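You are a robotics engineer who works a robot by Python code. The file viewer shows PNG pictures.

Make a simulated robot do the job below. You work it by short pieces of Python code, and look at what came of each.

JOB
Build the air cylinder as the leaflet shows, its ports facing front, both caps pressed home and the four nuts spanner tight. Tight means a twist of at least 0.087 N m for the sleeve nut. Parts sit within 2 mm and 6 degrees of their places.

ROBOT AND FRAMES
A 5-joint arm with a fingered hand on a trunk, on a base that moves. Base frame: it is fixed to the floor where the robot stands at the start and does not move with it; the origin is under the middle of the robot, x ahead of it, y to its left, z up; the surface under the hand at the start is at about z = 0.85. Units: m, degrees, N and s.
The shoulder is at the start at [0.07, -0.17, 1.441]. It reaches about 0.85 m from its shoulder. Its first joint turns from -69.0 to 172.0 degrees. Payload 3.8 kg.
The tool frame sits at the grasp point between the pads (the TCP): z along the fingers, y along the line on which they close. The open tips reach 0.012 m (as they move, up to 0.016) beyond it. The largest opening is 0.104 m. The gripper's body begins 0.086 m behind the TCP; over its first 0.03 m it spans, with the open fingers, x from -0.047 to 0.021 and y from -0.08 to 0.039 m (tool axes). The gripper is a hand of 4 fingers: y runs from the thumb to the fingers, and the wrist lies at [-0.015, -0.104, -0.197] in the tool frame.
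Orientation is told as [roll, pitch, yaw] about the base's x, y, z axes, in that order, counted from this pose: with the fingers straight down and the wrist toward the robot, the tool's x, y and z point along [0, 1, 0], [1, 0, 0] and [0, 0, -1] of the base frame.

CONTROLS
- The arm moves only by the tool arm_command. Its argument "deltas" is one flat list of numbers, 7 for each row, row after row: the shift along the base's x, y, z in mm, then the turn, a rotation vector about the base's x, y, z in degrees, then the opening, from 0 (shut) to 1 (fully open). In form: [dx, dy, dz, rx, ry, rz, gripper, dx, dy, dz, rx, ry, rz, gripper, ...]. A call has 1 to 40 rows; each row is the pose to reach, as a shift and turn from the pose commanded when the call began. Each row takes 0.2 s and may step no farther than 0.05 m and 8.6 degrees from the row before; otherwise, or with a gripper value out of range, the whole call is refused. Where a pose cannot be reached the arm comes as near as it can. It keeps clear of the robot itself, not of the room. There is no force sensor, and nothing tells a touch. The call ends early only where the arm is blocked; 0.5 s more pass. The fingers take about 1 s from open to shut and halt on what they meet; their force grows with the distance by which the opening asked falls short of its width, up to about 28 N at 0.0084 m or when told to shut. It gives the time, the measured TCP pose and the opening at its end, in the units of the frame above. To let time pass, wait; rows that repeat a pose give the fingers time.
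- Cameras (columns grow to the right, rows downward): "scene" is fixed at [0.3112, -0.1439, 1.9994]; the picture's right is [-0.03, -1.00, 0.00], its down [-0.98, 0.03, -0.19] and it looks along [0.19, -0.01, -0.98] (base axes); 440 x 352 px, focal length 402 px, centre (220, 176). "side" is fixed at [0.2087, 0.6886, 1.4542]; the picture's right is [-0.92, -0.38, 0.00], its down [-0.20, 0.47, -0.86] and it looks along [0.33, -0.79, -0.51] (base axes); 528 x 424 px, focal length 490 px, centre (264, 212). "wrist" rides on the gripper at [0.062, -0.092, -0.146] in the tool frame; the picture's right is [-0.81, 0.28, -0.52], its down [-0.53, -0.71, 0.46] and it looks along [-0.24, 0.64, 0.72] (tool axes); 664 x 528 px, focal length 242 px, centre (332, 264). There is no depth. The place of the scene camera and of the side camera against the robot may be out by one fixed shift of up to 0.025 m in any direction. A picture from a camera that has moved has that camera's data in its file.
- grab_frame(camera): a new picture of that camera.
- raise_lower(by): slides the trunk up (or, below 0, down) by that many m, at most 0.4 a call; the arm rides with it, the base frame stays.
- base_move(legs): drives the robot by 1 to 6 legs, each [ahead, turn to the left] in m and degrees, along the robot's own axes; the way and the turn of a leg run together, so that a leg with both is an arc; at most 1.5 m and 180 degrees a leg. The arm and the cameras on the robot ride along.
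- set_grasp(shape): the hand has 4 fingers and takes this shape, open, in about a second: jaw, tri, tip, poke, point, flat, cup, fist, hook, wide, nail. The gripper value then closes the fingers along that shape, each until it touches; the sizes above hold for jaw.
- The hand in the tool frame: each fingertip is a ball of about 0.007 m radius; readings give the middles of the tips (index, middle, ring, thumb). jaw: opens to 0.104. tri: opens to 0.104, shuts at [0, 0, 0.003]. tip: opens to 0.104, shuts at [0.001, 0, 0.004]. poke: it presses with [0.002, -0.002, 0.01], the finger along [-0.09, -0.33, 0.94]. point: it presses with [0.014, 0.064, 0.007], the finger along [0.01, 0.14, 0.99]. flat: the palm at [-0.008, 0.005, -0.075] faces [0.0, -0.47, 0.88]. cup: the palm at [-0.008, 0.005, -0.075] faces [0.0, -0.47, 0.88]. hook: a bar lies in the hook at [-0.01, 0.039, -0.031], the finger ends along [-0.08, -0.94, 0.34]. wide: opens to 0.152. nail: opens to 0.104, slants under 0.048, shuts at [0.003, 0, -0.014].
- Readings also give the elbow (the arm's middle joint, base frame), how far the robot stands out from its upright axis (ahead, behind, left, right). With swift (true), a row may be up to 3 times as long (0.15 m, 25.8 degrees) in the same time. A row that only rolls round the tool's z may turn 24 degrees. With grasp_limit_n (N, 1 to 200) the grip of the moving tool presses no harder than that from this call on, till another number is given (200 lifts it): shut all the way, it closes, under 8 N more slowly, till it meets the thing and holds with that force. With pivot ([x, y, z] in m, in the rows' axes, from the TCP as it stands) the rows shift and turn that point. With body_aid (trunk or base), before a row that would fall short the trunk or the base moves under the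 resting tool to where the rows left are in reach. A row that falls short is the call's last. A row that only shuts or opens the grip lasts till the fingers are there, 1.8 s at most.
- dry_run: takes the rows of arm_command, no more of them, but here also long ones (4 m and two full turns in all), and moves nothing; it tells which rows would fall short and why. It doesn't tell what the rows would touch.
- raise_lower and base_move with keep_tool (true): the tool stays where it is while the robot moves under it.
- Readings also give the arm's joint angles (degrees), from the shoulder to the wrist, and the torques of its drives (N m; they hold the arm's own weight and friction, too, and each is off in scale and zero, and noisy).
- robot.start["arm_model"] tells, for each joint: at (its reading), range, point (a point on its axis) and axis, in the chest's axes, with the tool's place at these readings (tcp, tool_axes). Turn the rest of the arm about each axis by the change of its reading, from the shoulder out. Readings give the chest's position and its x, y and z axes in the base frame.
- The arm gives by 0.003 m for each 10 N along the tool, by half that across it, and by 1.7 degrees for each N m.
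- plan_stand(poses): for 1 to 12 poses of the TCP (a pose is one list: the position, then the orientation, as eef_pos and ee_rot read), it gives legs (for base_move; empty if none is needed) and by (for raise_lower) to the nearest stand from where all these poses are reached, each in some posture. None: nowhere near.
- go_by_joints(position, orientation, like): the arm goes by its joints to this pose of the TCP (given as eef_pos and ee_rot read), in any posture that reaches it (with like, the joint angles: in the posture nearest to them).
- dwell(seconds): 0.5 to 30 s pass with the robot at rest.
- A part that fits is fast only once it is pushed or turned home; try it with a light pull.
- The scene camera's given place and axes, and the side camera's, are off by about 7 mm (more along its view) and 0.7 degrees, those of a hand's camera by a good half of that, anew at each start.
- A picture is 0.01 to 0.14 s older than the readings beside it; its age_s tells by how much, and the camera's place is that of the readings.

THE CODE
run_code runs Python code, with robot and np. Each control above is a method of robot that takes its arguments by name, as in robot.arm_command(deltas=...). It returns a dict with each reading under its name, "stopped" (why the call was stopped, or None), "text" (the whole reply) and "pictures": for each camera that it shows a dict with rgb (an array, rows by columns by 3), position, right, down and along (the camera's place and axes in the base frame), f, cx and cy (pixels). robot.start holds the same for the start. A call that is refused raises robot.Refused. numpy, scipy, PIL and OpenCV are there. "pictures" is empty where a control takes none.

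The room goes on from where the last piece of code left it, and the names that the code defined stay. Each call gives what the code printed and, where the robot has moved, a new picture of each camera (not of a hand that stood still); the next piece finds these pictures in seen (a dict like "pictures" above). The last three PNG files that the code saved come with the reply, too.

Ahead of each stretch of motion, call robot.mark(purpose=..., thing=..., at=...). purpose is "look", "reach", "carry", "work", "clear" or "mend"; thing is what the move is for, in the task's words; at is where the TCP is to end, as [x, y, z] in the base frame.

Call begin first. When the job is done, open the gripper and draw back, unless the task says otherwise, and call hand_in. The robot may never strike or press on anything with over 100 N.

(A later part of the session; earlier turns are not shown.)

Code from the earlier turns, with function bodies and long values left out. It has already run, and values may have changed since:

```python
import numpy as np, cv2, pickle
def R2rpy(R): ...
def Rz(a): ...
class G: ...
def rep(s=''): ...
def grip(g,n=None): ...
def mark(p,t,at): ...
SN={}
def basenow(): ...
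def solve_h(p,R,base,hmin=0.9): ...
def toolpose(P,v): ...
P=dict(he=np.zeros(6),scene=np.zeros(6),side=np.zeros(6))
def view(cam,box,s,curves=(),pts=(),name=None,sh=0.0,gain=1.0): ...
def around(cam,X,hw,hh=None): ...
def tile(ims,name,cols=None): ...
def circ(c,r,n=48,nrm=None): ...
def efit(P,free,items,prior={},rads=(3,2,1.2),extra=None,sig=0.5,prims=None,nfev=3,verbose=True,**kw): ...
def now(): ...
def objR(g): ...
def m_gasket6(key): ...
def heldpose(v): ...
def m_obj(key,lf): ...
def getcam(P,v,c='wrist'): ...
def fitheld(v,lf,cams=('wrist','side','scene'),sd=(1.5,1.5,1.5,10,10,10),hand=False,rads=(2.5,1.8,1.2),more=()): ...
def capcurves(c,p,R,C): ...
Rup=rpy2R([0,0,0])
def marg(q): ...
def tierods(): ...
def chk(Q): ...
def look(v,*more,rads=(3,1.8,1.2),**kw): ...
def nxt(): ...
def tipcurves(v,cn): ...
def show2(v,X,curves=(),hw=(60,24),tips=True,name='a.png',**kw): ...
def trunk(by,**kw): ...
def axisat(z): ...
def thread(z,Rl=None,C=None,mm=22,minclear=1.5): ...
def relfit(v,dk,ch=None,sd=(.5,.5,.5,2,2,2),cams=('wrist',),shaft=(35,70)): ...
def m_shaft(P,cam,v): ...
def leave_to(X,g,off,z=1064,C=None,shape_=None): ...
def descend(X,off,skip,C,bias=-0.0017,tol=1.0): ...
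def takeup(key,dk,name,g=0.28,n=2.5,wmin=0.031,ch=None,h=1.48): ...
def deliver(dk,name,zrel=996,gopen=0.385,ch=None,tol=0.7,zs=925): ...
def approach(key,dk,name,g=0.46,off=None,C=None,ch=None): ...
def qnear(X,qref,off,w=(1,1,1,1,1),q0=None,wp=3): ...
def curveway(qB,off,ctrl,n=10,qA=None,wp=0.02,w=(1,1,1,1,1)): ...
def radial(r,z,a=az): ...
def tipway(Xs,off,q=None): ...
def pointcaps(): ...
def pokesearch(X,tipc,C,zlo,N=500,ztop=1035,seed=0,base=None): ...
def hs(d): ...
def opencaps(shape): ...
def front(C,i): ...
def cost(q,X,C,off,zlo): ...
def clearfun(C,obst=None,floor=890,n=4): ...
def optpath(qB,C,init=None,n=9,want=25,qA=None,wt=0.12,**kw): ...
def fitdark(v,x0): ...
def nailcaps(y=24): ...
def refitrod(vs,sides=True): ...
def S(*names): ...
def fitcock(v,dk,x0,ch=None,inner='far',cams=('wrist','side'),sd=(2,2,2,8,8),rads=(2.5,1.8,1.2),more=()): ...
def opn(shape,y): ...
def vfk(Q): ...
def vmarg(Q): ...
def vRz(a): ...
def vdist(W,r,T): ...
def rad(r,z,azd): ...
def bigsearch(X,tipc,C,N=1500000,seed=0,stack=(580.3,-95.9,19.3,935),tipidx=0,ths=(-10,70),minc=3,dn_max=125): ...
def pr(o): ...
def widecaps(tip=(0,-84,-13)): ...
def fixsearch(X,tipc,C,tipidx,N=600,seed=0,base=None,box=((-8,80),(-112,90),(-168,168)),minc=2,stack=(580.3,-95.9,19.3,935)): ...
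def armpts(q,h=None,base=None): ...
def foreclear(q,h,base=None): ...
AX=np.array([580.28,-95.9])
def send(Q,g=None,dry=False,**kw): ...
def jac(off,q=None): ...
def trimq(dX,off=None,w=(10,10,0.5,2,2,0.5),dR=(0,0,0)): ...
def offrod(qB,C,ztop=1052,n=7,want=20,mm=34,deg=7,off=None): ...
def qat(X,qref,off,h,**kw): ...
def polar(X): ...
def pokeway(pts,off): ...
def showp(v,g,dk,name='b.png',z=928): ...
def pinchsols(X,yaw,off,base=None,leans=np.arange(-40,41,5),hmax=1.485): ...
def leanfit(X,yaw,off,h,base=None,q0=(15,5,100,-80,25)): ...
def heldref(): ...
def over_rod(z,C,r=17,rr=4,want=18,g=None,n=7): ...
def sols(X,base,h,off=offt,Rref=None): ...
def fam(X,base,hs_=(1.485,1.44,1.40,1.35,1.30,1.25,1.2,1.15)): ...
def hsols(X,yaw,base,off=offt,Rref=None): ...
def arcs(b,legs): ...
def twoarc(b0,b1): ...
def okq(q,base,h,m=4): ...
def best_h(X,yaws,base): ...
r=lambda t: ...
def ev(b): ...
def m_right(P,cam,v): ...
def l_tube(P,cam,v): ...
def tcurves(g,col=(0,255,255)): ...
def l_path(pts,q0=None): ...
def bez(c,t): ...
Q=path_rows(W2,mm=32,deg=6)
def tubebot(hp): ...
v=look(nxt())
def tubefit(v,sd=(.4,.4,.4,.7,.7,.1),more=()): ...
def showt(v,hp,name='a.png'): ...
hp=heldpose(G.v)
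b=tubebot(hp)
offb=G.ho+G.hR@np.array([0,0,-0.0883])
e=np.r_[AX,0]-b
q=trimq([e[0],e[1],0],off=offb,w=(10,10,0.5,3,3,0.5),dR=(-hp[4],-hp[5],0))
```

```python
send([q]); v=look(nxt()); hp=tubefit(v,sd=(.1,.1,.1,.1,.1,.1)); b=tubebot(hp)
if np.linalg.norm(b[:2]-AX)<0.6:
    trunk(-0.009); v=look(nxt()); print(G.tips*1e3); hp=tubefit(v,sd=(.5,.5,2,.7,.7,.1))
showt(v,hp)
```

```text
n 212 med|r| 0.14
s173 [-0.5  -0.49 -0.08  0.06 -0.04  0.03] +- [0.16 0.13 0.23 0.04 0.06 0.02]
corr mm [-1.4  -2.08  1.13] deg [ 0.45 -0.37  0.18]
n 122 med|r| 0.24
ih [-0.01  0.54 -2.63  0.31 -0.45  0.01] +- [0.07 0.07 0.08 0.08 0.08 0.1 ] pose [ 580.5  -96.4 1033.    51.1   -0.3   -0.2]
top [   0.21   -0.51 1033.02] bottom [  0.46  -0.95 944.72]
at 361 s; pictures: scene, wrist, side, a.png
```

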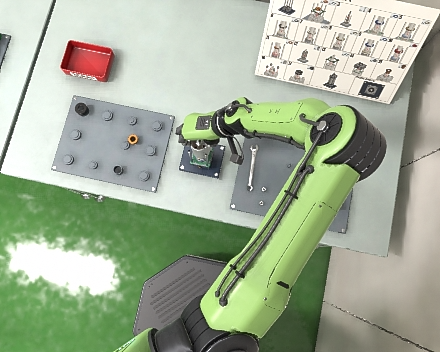

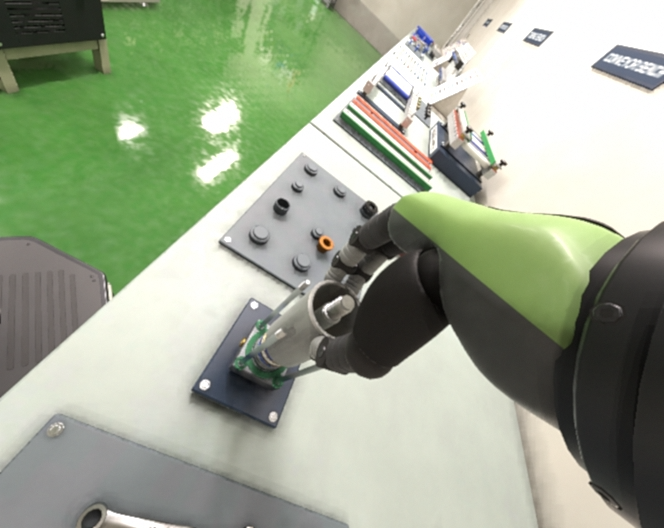

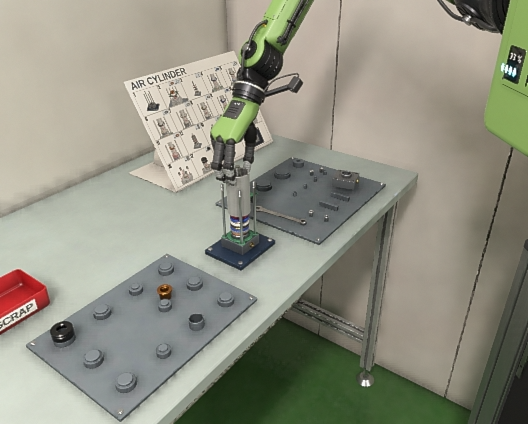

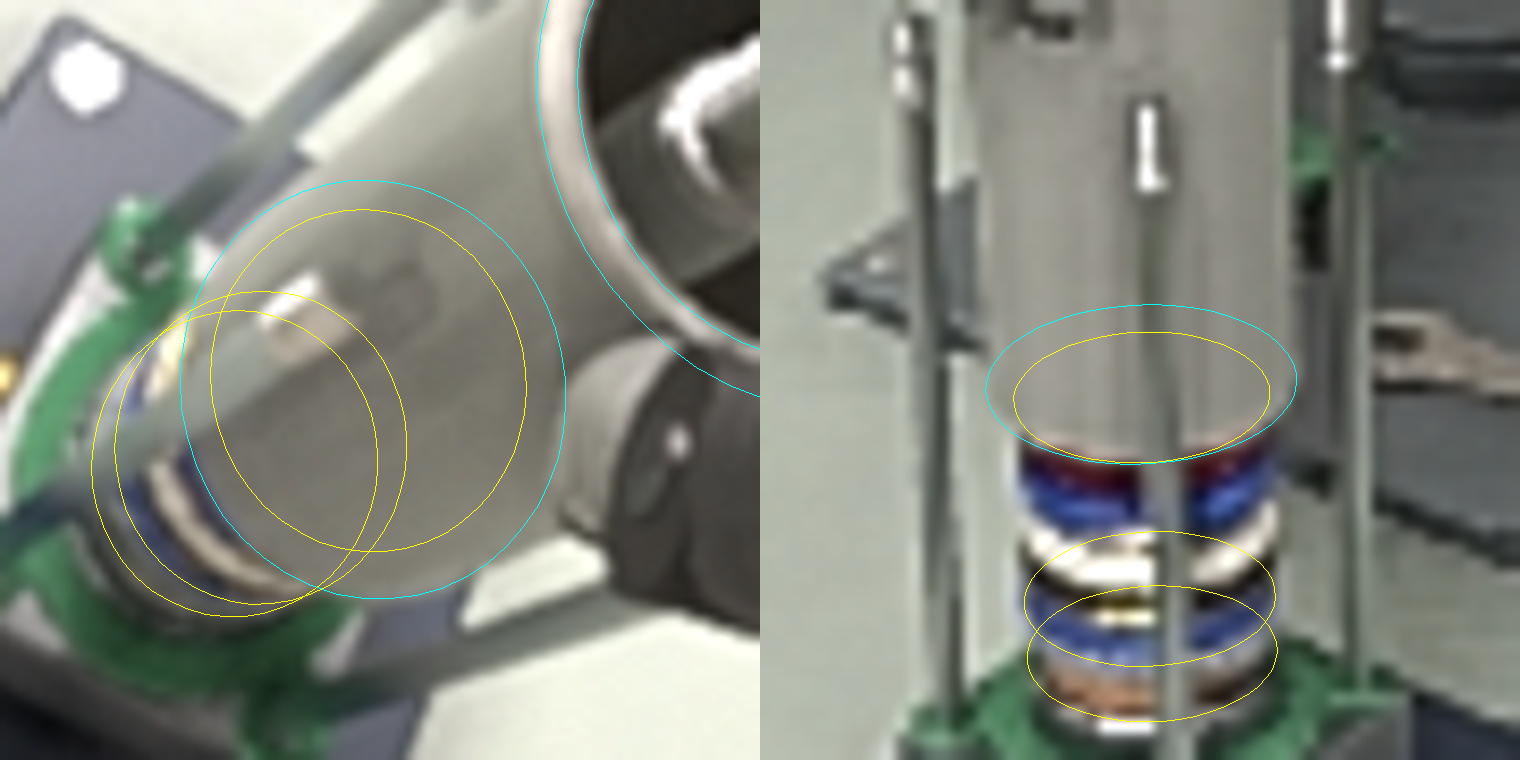

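```python
trunk(-0.009); v=look(nxt()); print(G.tips*1e3,G.r['joint torques'] if 'joint torques' in G.r else [k for k in G.r]); hp=tubefit(v,sd=(.5,.5,2,.7,.7,.1)); showt(v,hp)
```

```text
n 211 med|r| 0.13
s174 [-0.05 -0.85  0.09  0.11 -0.02  0.01] +- [0.15 0.12 0.23 0.04 0.05 0.02]
corr mm [-0.9  -2.06  1.79] deg [ 0.33 -0.36  0.16]
[[ 10.5  25.9   3.2]
 [ -8.6  28.5   3.6]
 [-25.   -3.6 -65.4]
 [  1.3 -27.3   2.2]] [14.04, 7.62, 1.2, -1.25, 0.03, 0.12, 0.01]
n 122 med|r| 0.23
ih [ 0.16  0.67 -2.73  0.58 -0.29  0.01] +- [0.13 0.15 0.2  0.14 0.14 0.1 ] pose [ 580.8  -96.2 1024.8   51.1   -0.6    0.1]
top [   0.54   -0.27 1024.79] bottom [  0.44  -1.24 936.5 ]
at 362 s; pictures: scene, wrist, side, a.png
```

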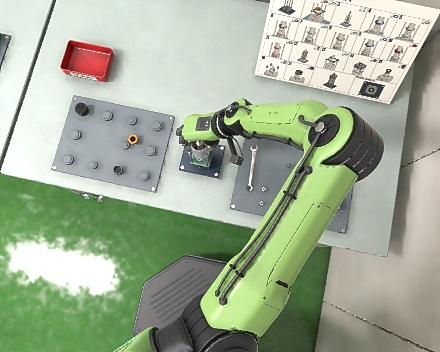

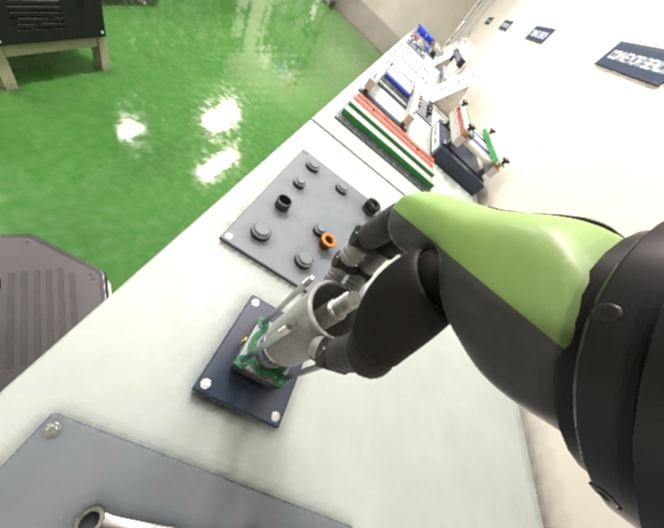

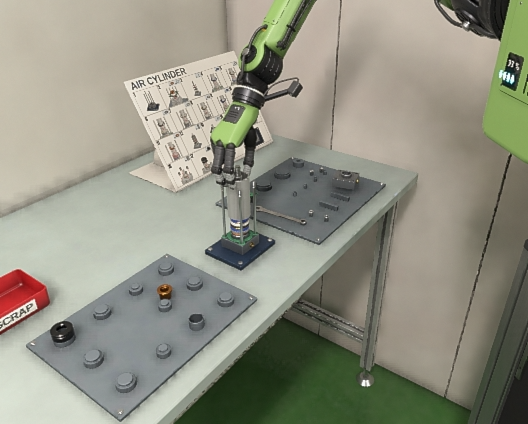

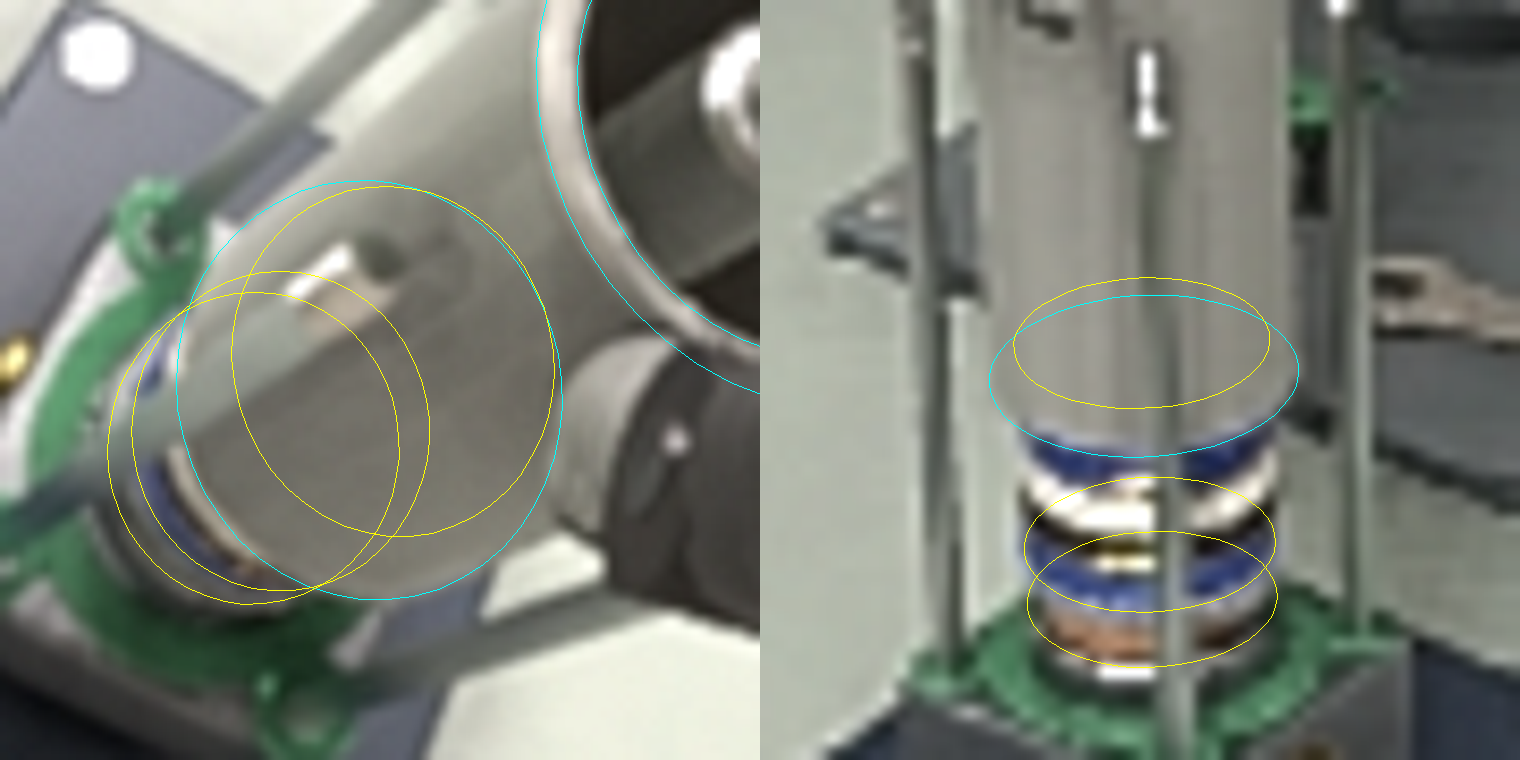

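```python
q=trimq([-0.2,0.5,0],off=offb,w=(10,10,0.5,2,2,0.5)); send([q])
trunk(-0.012); v=look(nxt()); print(G.tips*1e3,G.r['joint torques']); hp=tubefit(v,sd=(.5,.5,2,.7,.7,.1)); showt(v,hp)
show2(v,axisat(1025),tcurves(hp)+[(circ(axisat(1046.3)*1e-3,0.0058),(255,255,0)),(circ(axisat(1025.5)*1e-3,0.00785),(255,255,0))],tips=False,hw=(70,34),name='b.png')
```

```text
trim dq [ 0.    0.16  0.13 -0.12  0.  ] gives [-0.2   0.5   0.22 -0.09 -0.05  0.12]
n 211 med|r| 0.12
s175 [-0.58 -0.2  -0.4  -0.02 -0.06 -0.09] +- [0.13 0.11 0.22 0.04 0.05 0.02]
corr mm [-1.38 -1.64  0.79] deg [ 0.36 -0.28  0.04]
[[ 10.5  25.9   3.2]
 [ -8.6  28.5   3.6]
 [-25.   -3.6 -65.4]
 [  1.3 -27.3   2.2]] [15.13, 8.16, 1.31, -1.44, 0.08, 0.23, 0.06]
n 123 med|r| 0.20
ih [ 0.16  0.61 -2.89  0.58 -0.35  0.01] +- [0.13 0.14 0.19 0.14 0.14 0.1 ] pose [ 580.   -95.2 1012.2   51.    -0.7    0. ]
top [  -0.26    0.75 1012.16] bottom [ -0.32  -0.32 923.87]
at 363 s; pictures: scene, wrist, side, a.png, b.png
```

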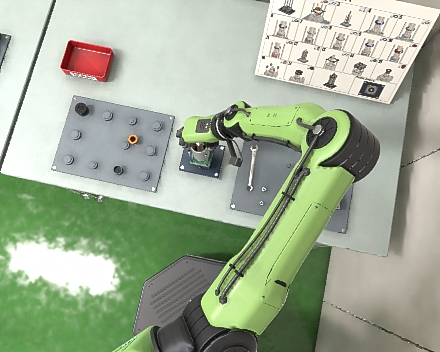

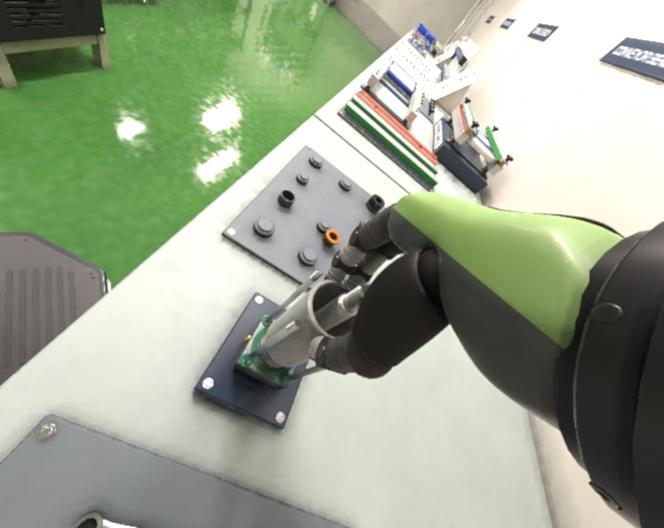

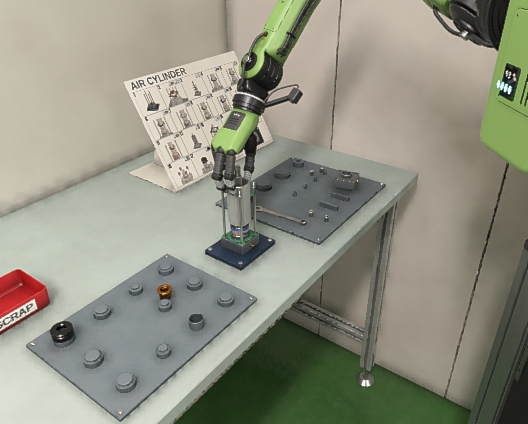

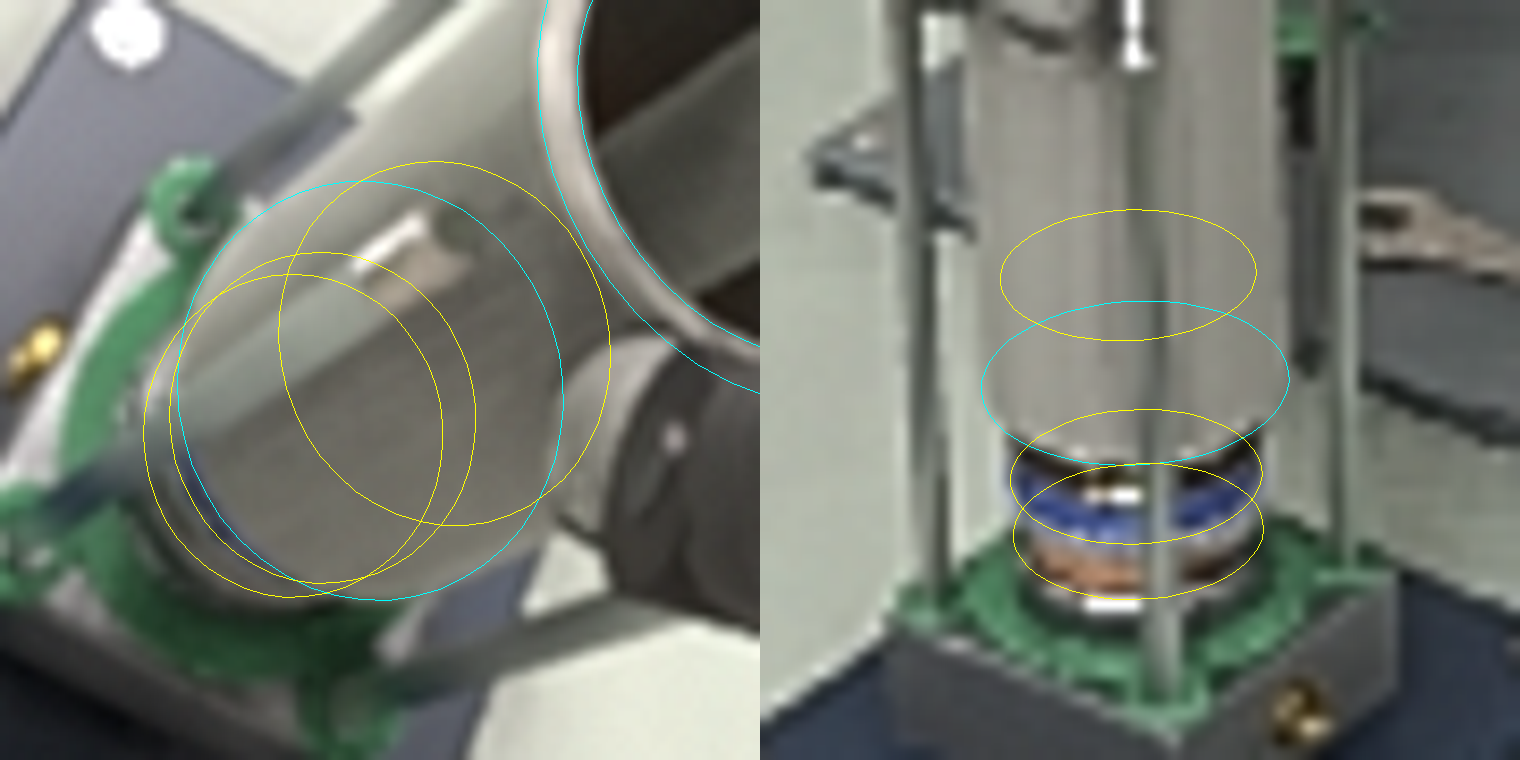

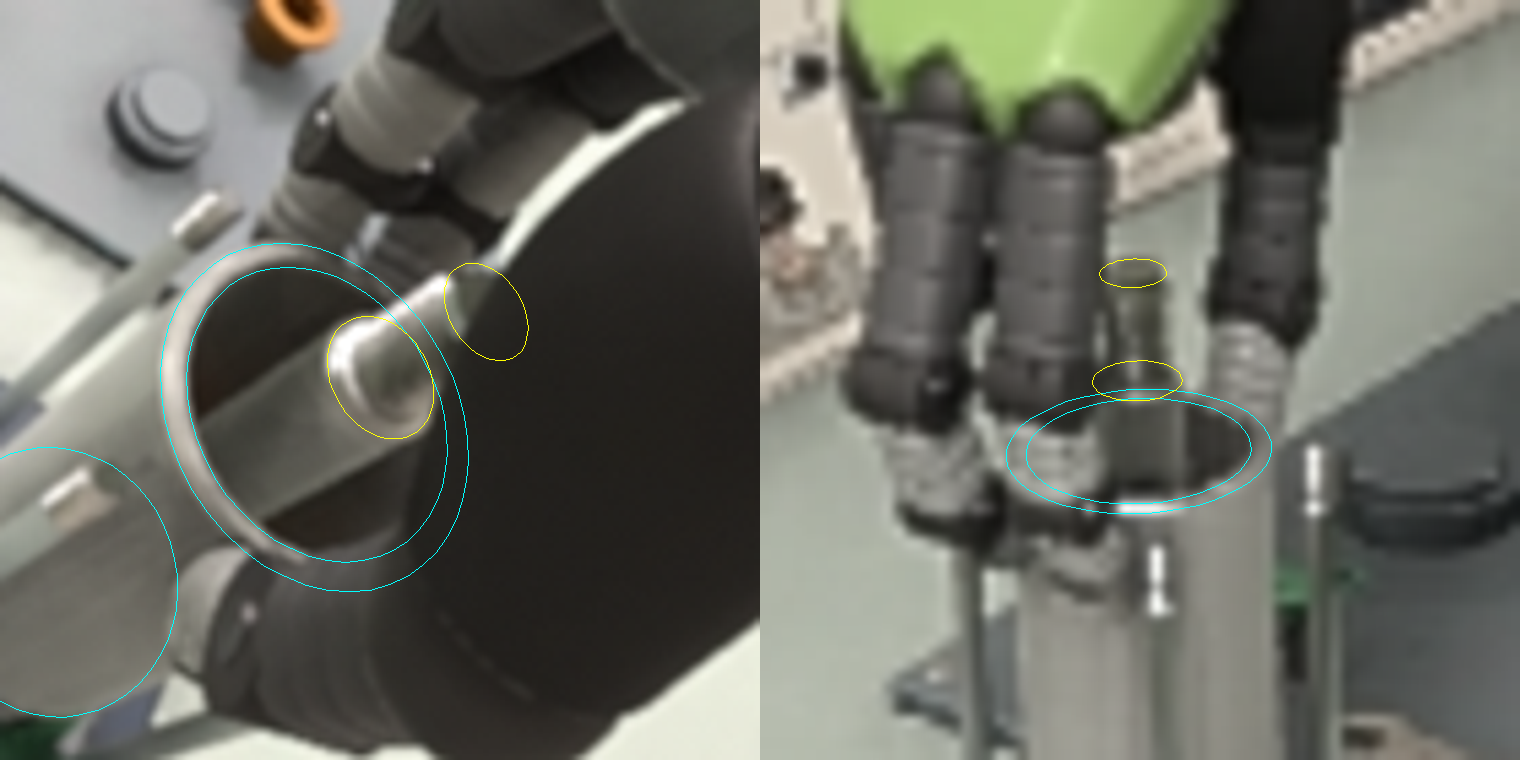

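```python
trunk(-0.0245); v=look(nxt()); print(G.tips*1e3,G.r['joint torques']); hp=tubefit(v,sd=(.5,.5,2,.7,.7,.1)); showt(v,hp)
p,R=toolpose(P,v); C=opn('tri',28); c=getcam(P,v,'side'); c2=getcam(P,v,'scene')
tr=[(np.array([[*t[:2],900],[*t[:2],1009.7]])*1e-3,(0,255,0)) for t in tierods()[:4]]
tile([view(c,around(c,axisat(1010)*1e-3,34),11,curves=capcurves(c,p,R,C[6:9])+tr,gain=1.5),view(c,around(c,axisat(1010)*1e-3,34),11,gain=1.6,sh=0.5)],'b.png')
```

```text
n 203 med|r| 0.13
s176 [ 0.35 -0.31 -0.22  0.14 -0.06  0.03] +- [0.11 0.1  0.21 0.04 0.06 0.03]
corr mm [-1.34 -1.45  1.94] deg [ 0.47 -0.37  0.09]
[[ 10.5  25.9   3.2]
 [ -8.6  28.5   3.6]
 [-25.   -3.6 -65.4]
 [  1.3 -27.3   2.2]] [13.63, 7.28, 1.15, -1.03, 0.06, 0.1, 0.0]
n 117 med|r| 0.21
ih [ 0.02  0.59 -2.95  0.61 -0.35  0.01] +- [0.14 0.16 0.21 0.14 0.15 0.1 ] pose [580.2 -95.  988.9  51.1  -0.6  -0. ]
top [ -0.11   0.86 988.87] bottom [ -0.05  -0.1  900.57]
at 364 s; pictures: scene, wrist, side, a.png, b.png
```

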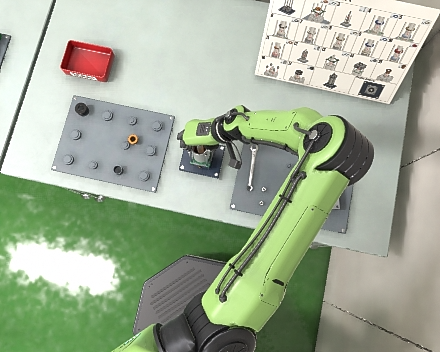

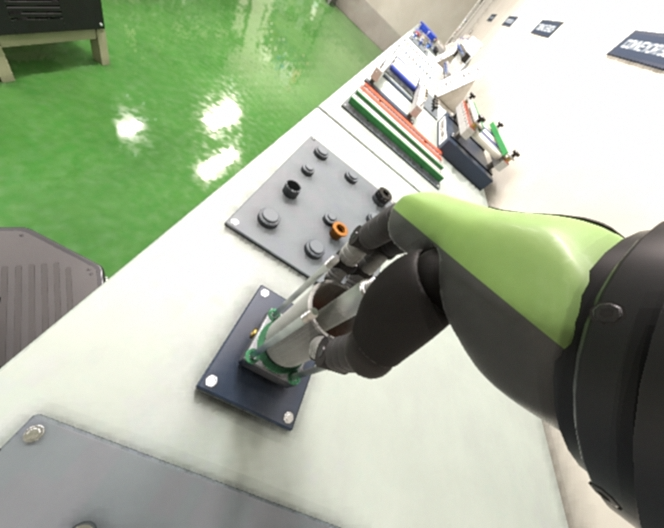

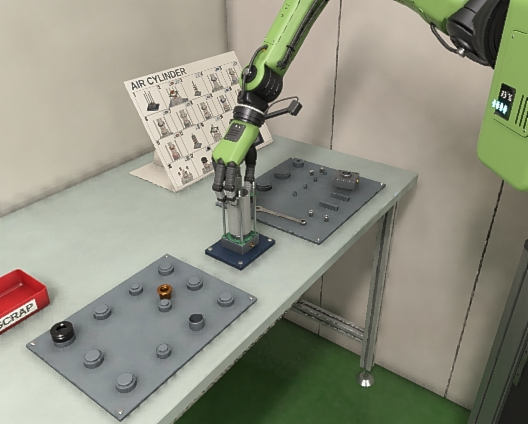

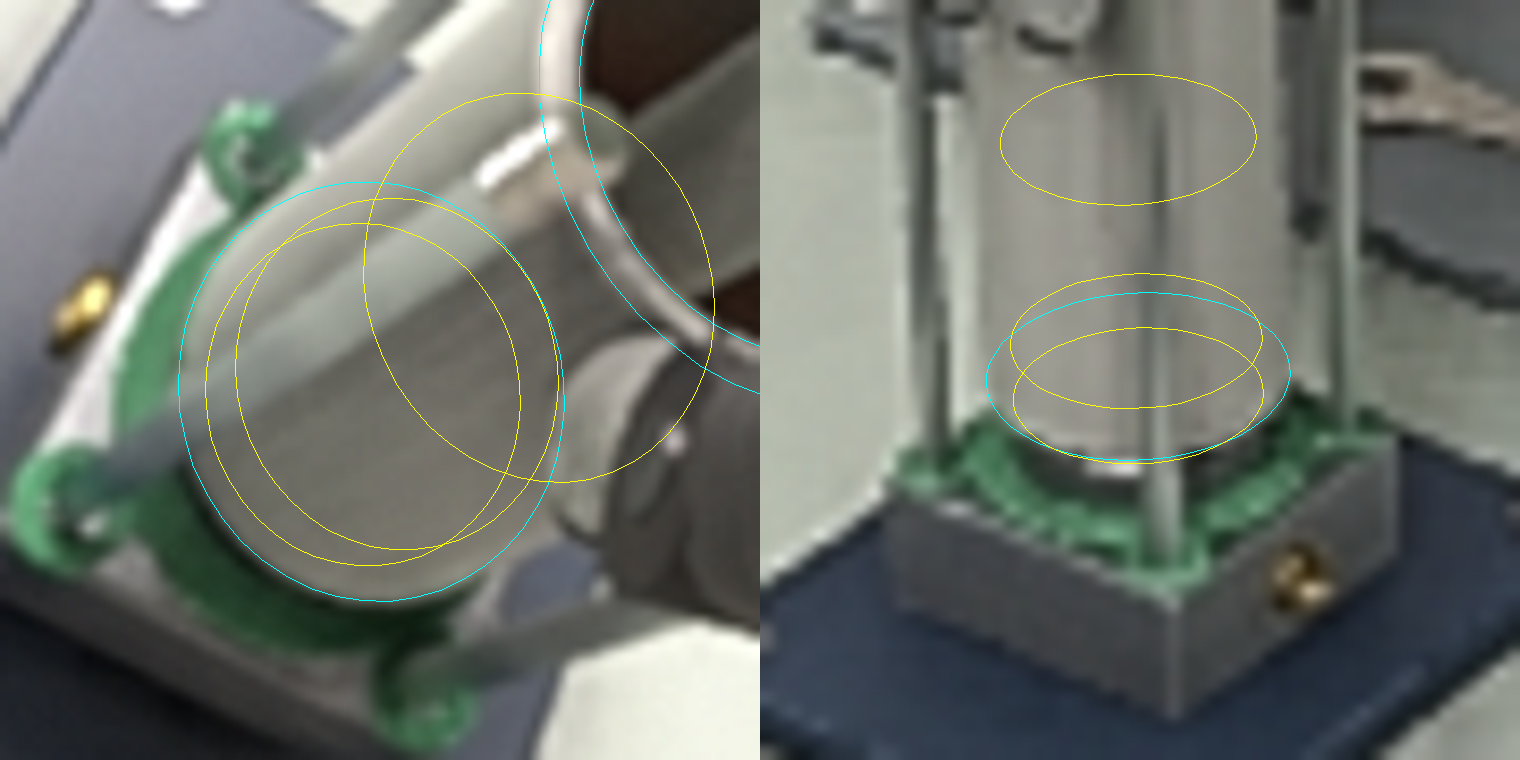

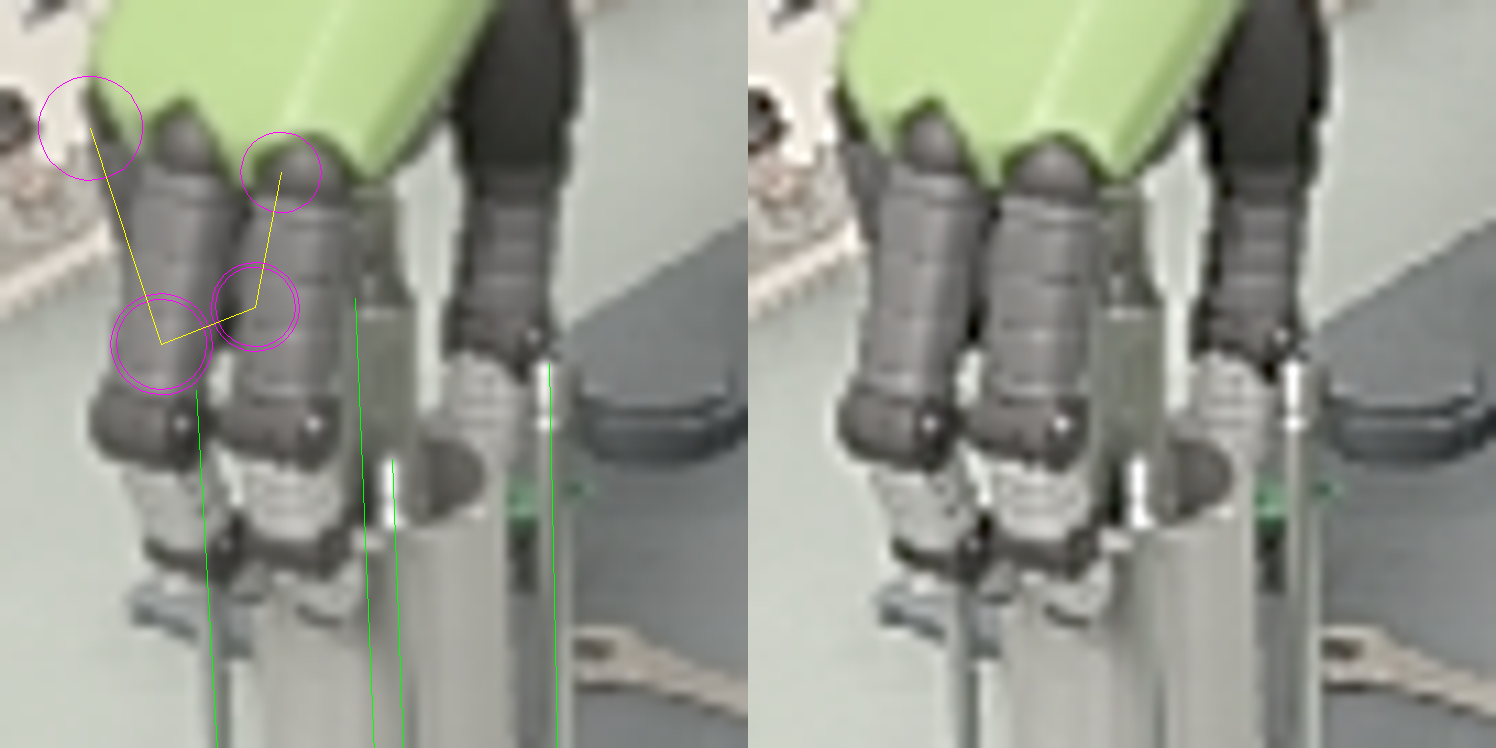

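```python
mark('clear','tube',now()[0]+[0,0,0.01]); grip(0.5); trunk(0.010); v=look(nxt()); print(G.tips*1e3)
P['t6']=np.array([580.2,-95.9,980,0,0,0.])
def fittube(v,z0,sd=(.5,.5,6,.01,1,1),cams=('wrist','side'),rads=(4,3,2,1.2),more=()):
    P['t6']=np.array([580.2,-95.9,z0,0,0,0.]); mo=m_obj('t6',l_tube); efit(P,['t6'],[(v,c,mo) for c in cams]+[(a,b,mo) for a,b in more],prior=dict(t6=(P['t6'].copy(),list(sd))),rads=rads,prims=G.prims); print(P['t6'].round(2),'bottom',tubebot(P['t6']).round(2)); return P['t6']
g=fittube(v,980); showt(v,g); show2(v,g,tcurves(g),hw=(60,30),name='b.png')
```

```text
n 196 med|r| 0.10
s177 [ 0.24 -0.31 -0.27  0.04 -0.05 -0.05] +- [0.12 0.11 0.21 0.04 0.06 0.03]
corr mm [-1.29 -3.14  0.48] deg [ 0.38 -0.26  0.03]
[[  8.7  32.7   3.9]
 [ -8.3  32.7   3.6]
 [-25.   -7.5 -55.6]
 [  0.6 -34.    3.4]]
n 124 med|r| 0.23
[579.81 -96.31 977.52  -0.    -0.14  -0.31] bottom [580.28 -96.53 889.22]
at 367 s; pictures: scene, wrist, side, a.png, b.png
```

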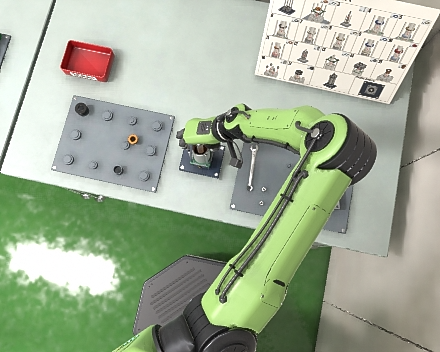

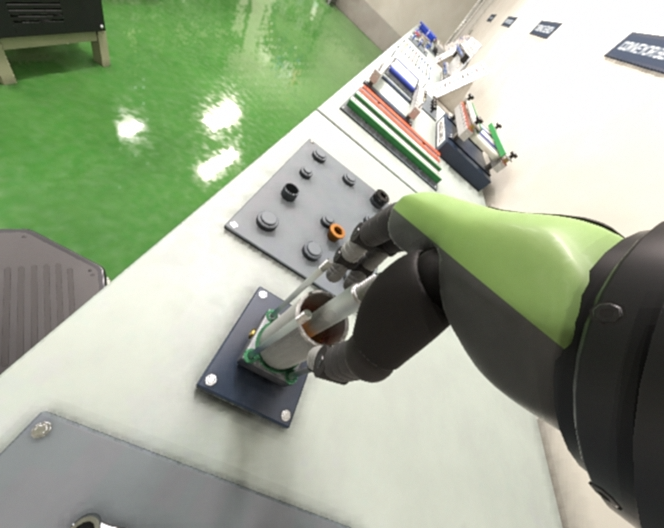

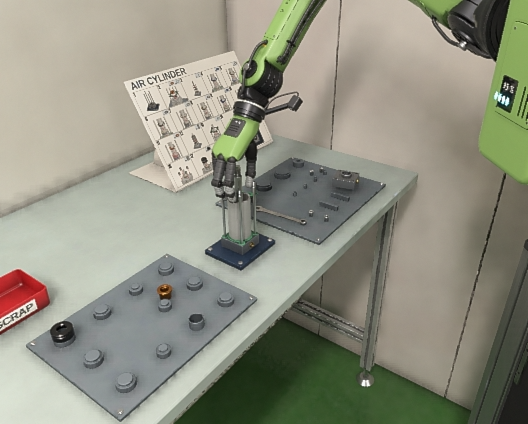

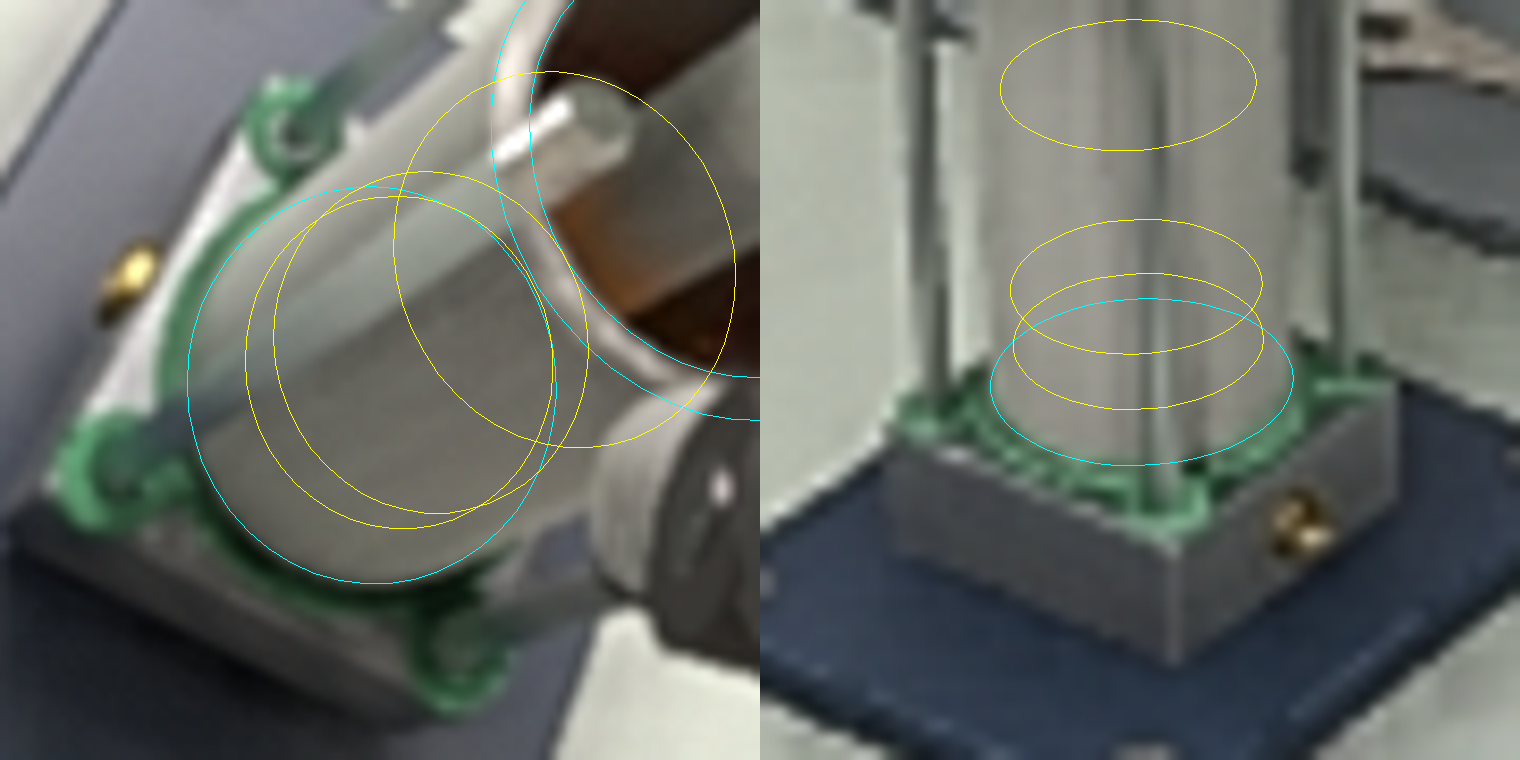

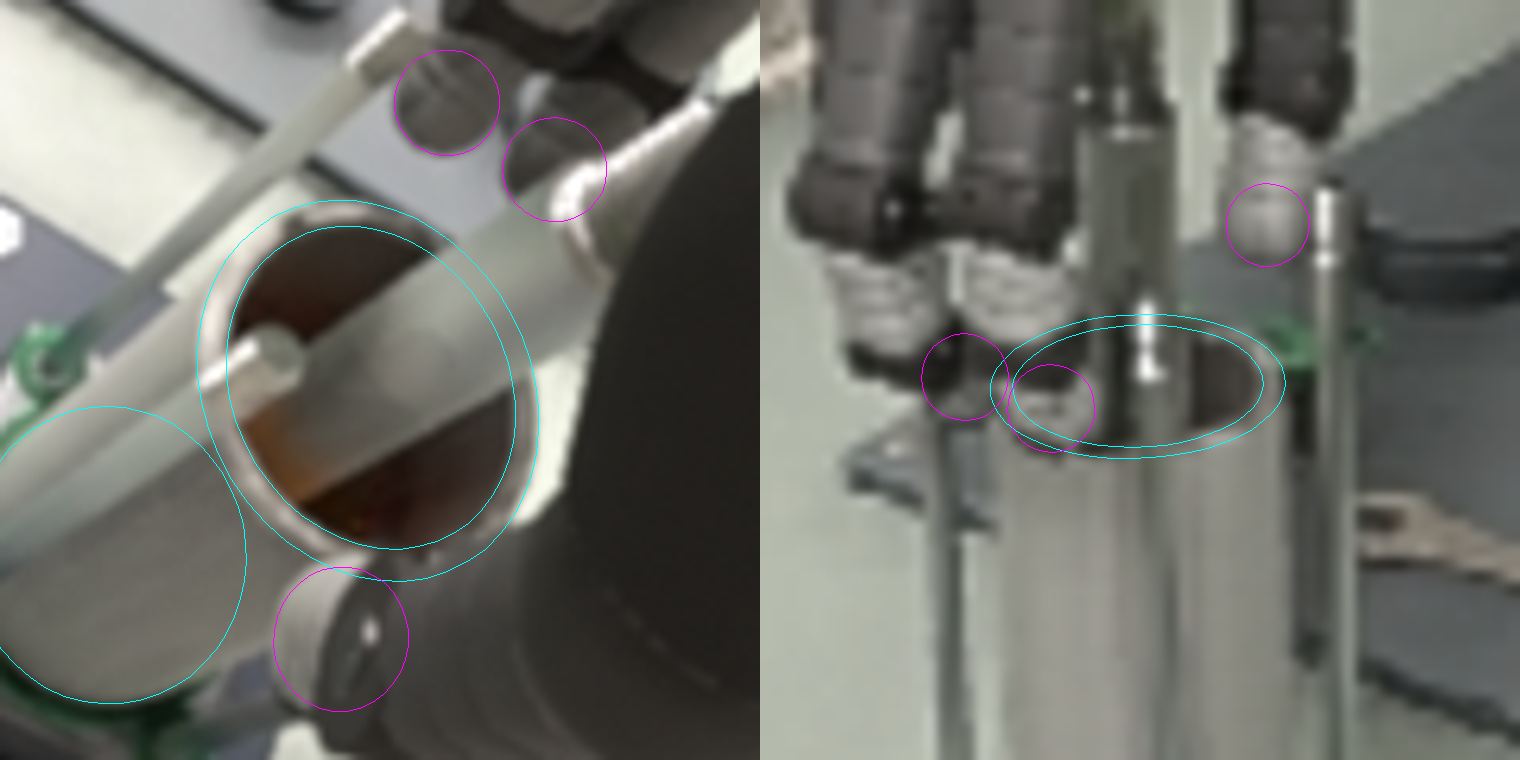

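```python
P['g1t']=np.array([660,-284,872,-14,13,-5.]); mo=m_gasket6('g1t'); views=['s166','s167','s168','s169','s170']
for x0 in ([660,-284,872,-14,11,4],):
    P['g1t']=np.array(x0,float)
    sd=efit(P,['g1t'],[(k,'wrist',mo) for k in views]+[('s166','scene',mo),('s166','side',mo)],prior=dict(g1t=(P['g1t'].copy(),[4,4,3,10,10,10])),rads=(4,3,2,1.2)); print(P['g1t'].round(2),sd['g1t'].round(2))
def gcurves(g,col=(255,0,255)):
    o=np.array(g[:3]); Rr=objR(g); Ro,Ri,rl,rh,a,t=P['gd']; C=[circ([0,0,t],Ro),circ([0,0,t],Ri)]+[circ([sx*a,sy*a,t],r_) for sx in(-1,1) for sy in(-1,1) for r_ in (rl,rh)]
    return [((c@Rr.T+o)*1e-3,col) for c in C]
ims=[]
for k,cn,hw in (('s168','wrist',42),('s166','wrist',32),('s166','side',18),('s166','scene',16)):
    c=getcam(P,k,cn); ims.append(view(c,around(c,P['g1t'][:3]*1e-3,hw),260/hw,curves=gcurves(P['g1t'])+[(circ(np.array([657.4,-280,z])*1e-3,r_*1e-3),(255,255,0)) for z,r_ in ((872.5,19.3),)]))
tile(ims,'a.png',2)
c=getcam(P,'s168','wrist'); view(c,around(c,P['g1t'][:3]*1e-3,45),11,name='b.png',sh=0.5)
```

```text
n 629 med|r| 0.17
[ 660.43 -283.74  871.47  -13.05   10.39    8.84] [0.1  0.1  0.17 0.12 0.19 0.16]
at 367 s; pictures: a.png, b.png
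```

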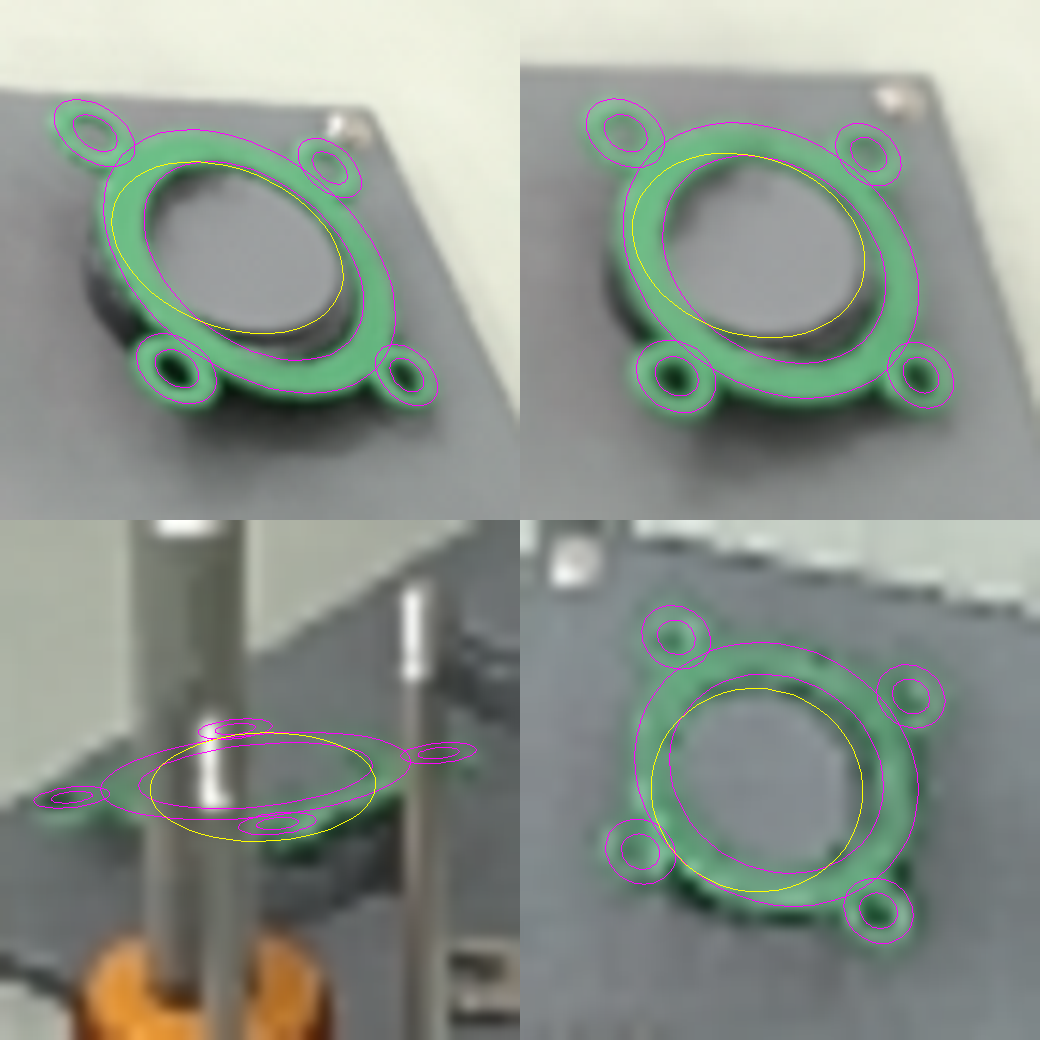

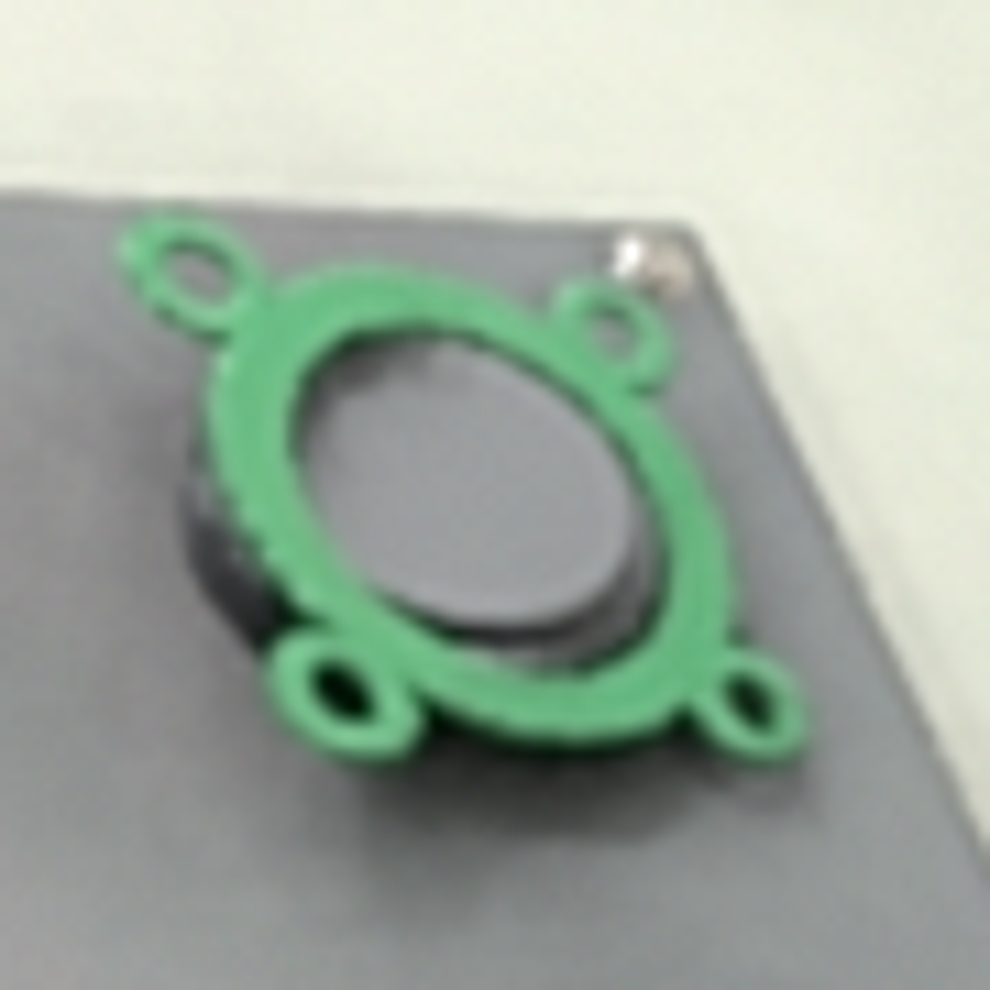

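```python
for k in ['s%d'%i for i in range(16,28)]:
    if k in SN: o=SN[k]; print(k,o['q'].round(0),np.round(np.array(o['tips'])[[0,1,3]]*1e3,1).ravel() if 'tips' in o else o.keys())
Rg=objR(P['g1t']); offg=np.array([0,0.4,3.3])*1e-3
for dy in (-4,0,4):
  for f in (1.0,0.7):
    gg=P['g1t']*[1,1,1,1,f,f]; R=objR(gg)@Rz(90+dy)@Rup; s=[(h,q) for h,q in solve_h(gg[:3]*1e-3-R@offg-G.dp,R,basenow()) if marg(q)>-5]
    print(dy,f,R2rpy(R).round(1),[(round(h,3),q.round(0),round(marg(q))) for h,q in s])
print(basenow(),G.q,G.hc)
```

```text
s16 [-60.  99.  68.  51.  56.] [  8.7  40.2   3.9  -9.   39.9   4.3   0.2 -40.9   3.1]
s17 [-60.  99.  68.  51.  56.] [  9.1  29.9   3.8  -9.6  30.6   3.3   0.  -32.5   3.2]
s18 [-60.  99.  68.  51.  56.] [  9.1  29.9   3.8  -9.4  28.4   3.3   0.6 -32.4   2.3]
s19 [-60.  99.  68.  51.  56.] [  9.1  29.9   3.8  -9.4  28.4   3.3   0.6 -32.4   2.3]
s20 [-50. 122. 111.  20.  89.] [  9.1  29.9   3.8  -9.4  28.4   3.3  -0.7 -31.2   3.3]
s21 [-50. 122. 111.  20.  89.] [  9.1  29.9   3.8  -9.4  28.4   3.3  -0.7 -31.2   3.3]
s22 [-50. 121. 111.  20.  89.] [  9.1  29.9   3.8  -9.4  28.4   3.3  -0.7 -31.2   3.3]
s23 [-49. 121. 111.  20.  89.] [  9.1  29.9   3.8  -9.4  28.4   3.3  -0.7 -31.2   3.3]
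s24 [-49. 121. 111.  20.  89.] [  9.1  29.9   3.8  -9.4  28.4   3.3  -0.7 -31.2   3.3]
s25 [-49. 121. 111.  20.  89.] [  8.9  43.1   3.6  -9.2  41.3   3.2  -0.6 -43.    3.4]
s26 [-49. 121. 111.  20.  89.] [  8.9  25.1   3.8  -9.1  24.2   3.8   0.1 -24.9   2.7]
s27 [-49. 121. 111.  20.  89.] [  8.9  25.1   3.8  -9.1  25.5   3.6   0.2 -26.    2.7]
-4 1.0 [11.6 -7.3 72.2] [(np.float64(1.14), array([-48., 106.,  57.,  70.,  82.]), 18)]
-4 0.7 [ 8.1 -5.1 72.6] [(np.float64(1.171), array([-50., 105.,  60.,  63.,  78.]), 16)]
0 1.0 [11.  -8.1 76.2] [(np.float64(1.122), array([-47., 107.,  55.,  75.,  80.]), 19)]
0 0.7 [ 7.7 -5.7 76.6] [(np.float64(1.157), array([-50., 106.,  58.,  67.,  76.]), 16)]
4 1.0 [10.4 -8.8 80.1] [(np.float64(1.103), array([-46., 108.,  52.,  79.,  78.]), 20)]
4 0.7 [ 7.3 -6.2 80.6] [(np.float64(1.143), array([-50., 108.,  56.,  71.,  74.]), 16)]
[ 0.0327 -0.0273 31.5479] [-48.9949 116.7755 105.7085  13.1613  80.5556] 1.3399950590263785
at 367 s; pictures: none, as the robot has not moved
```

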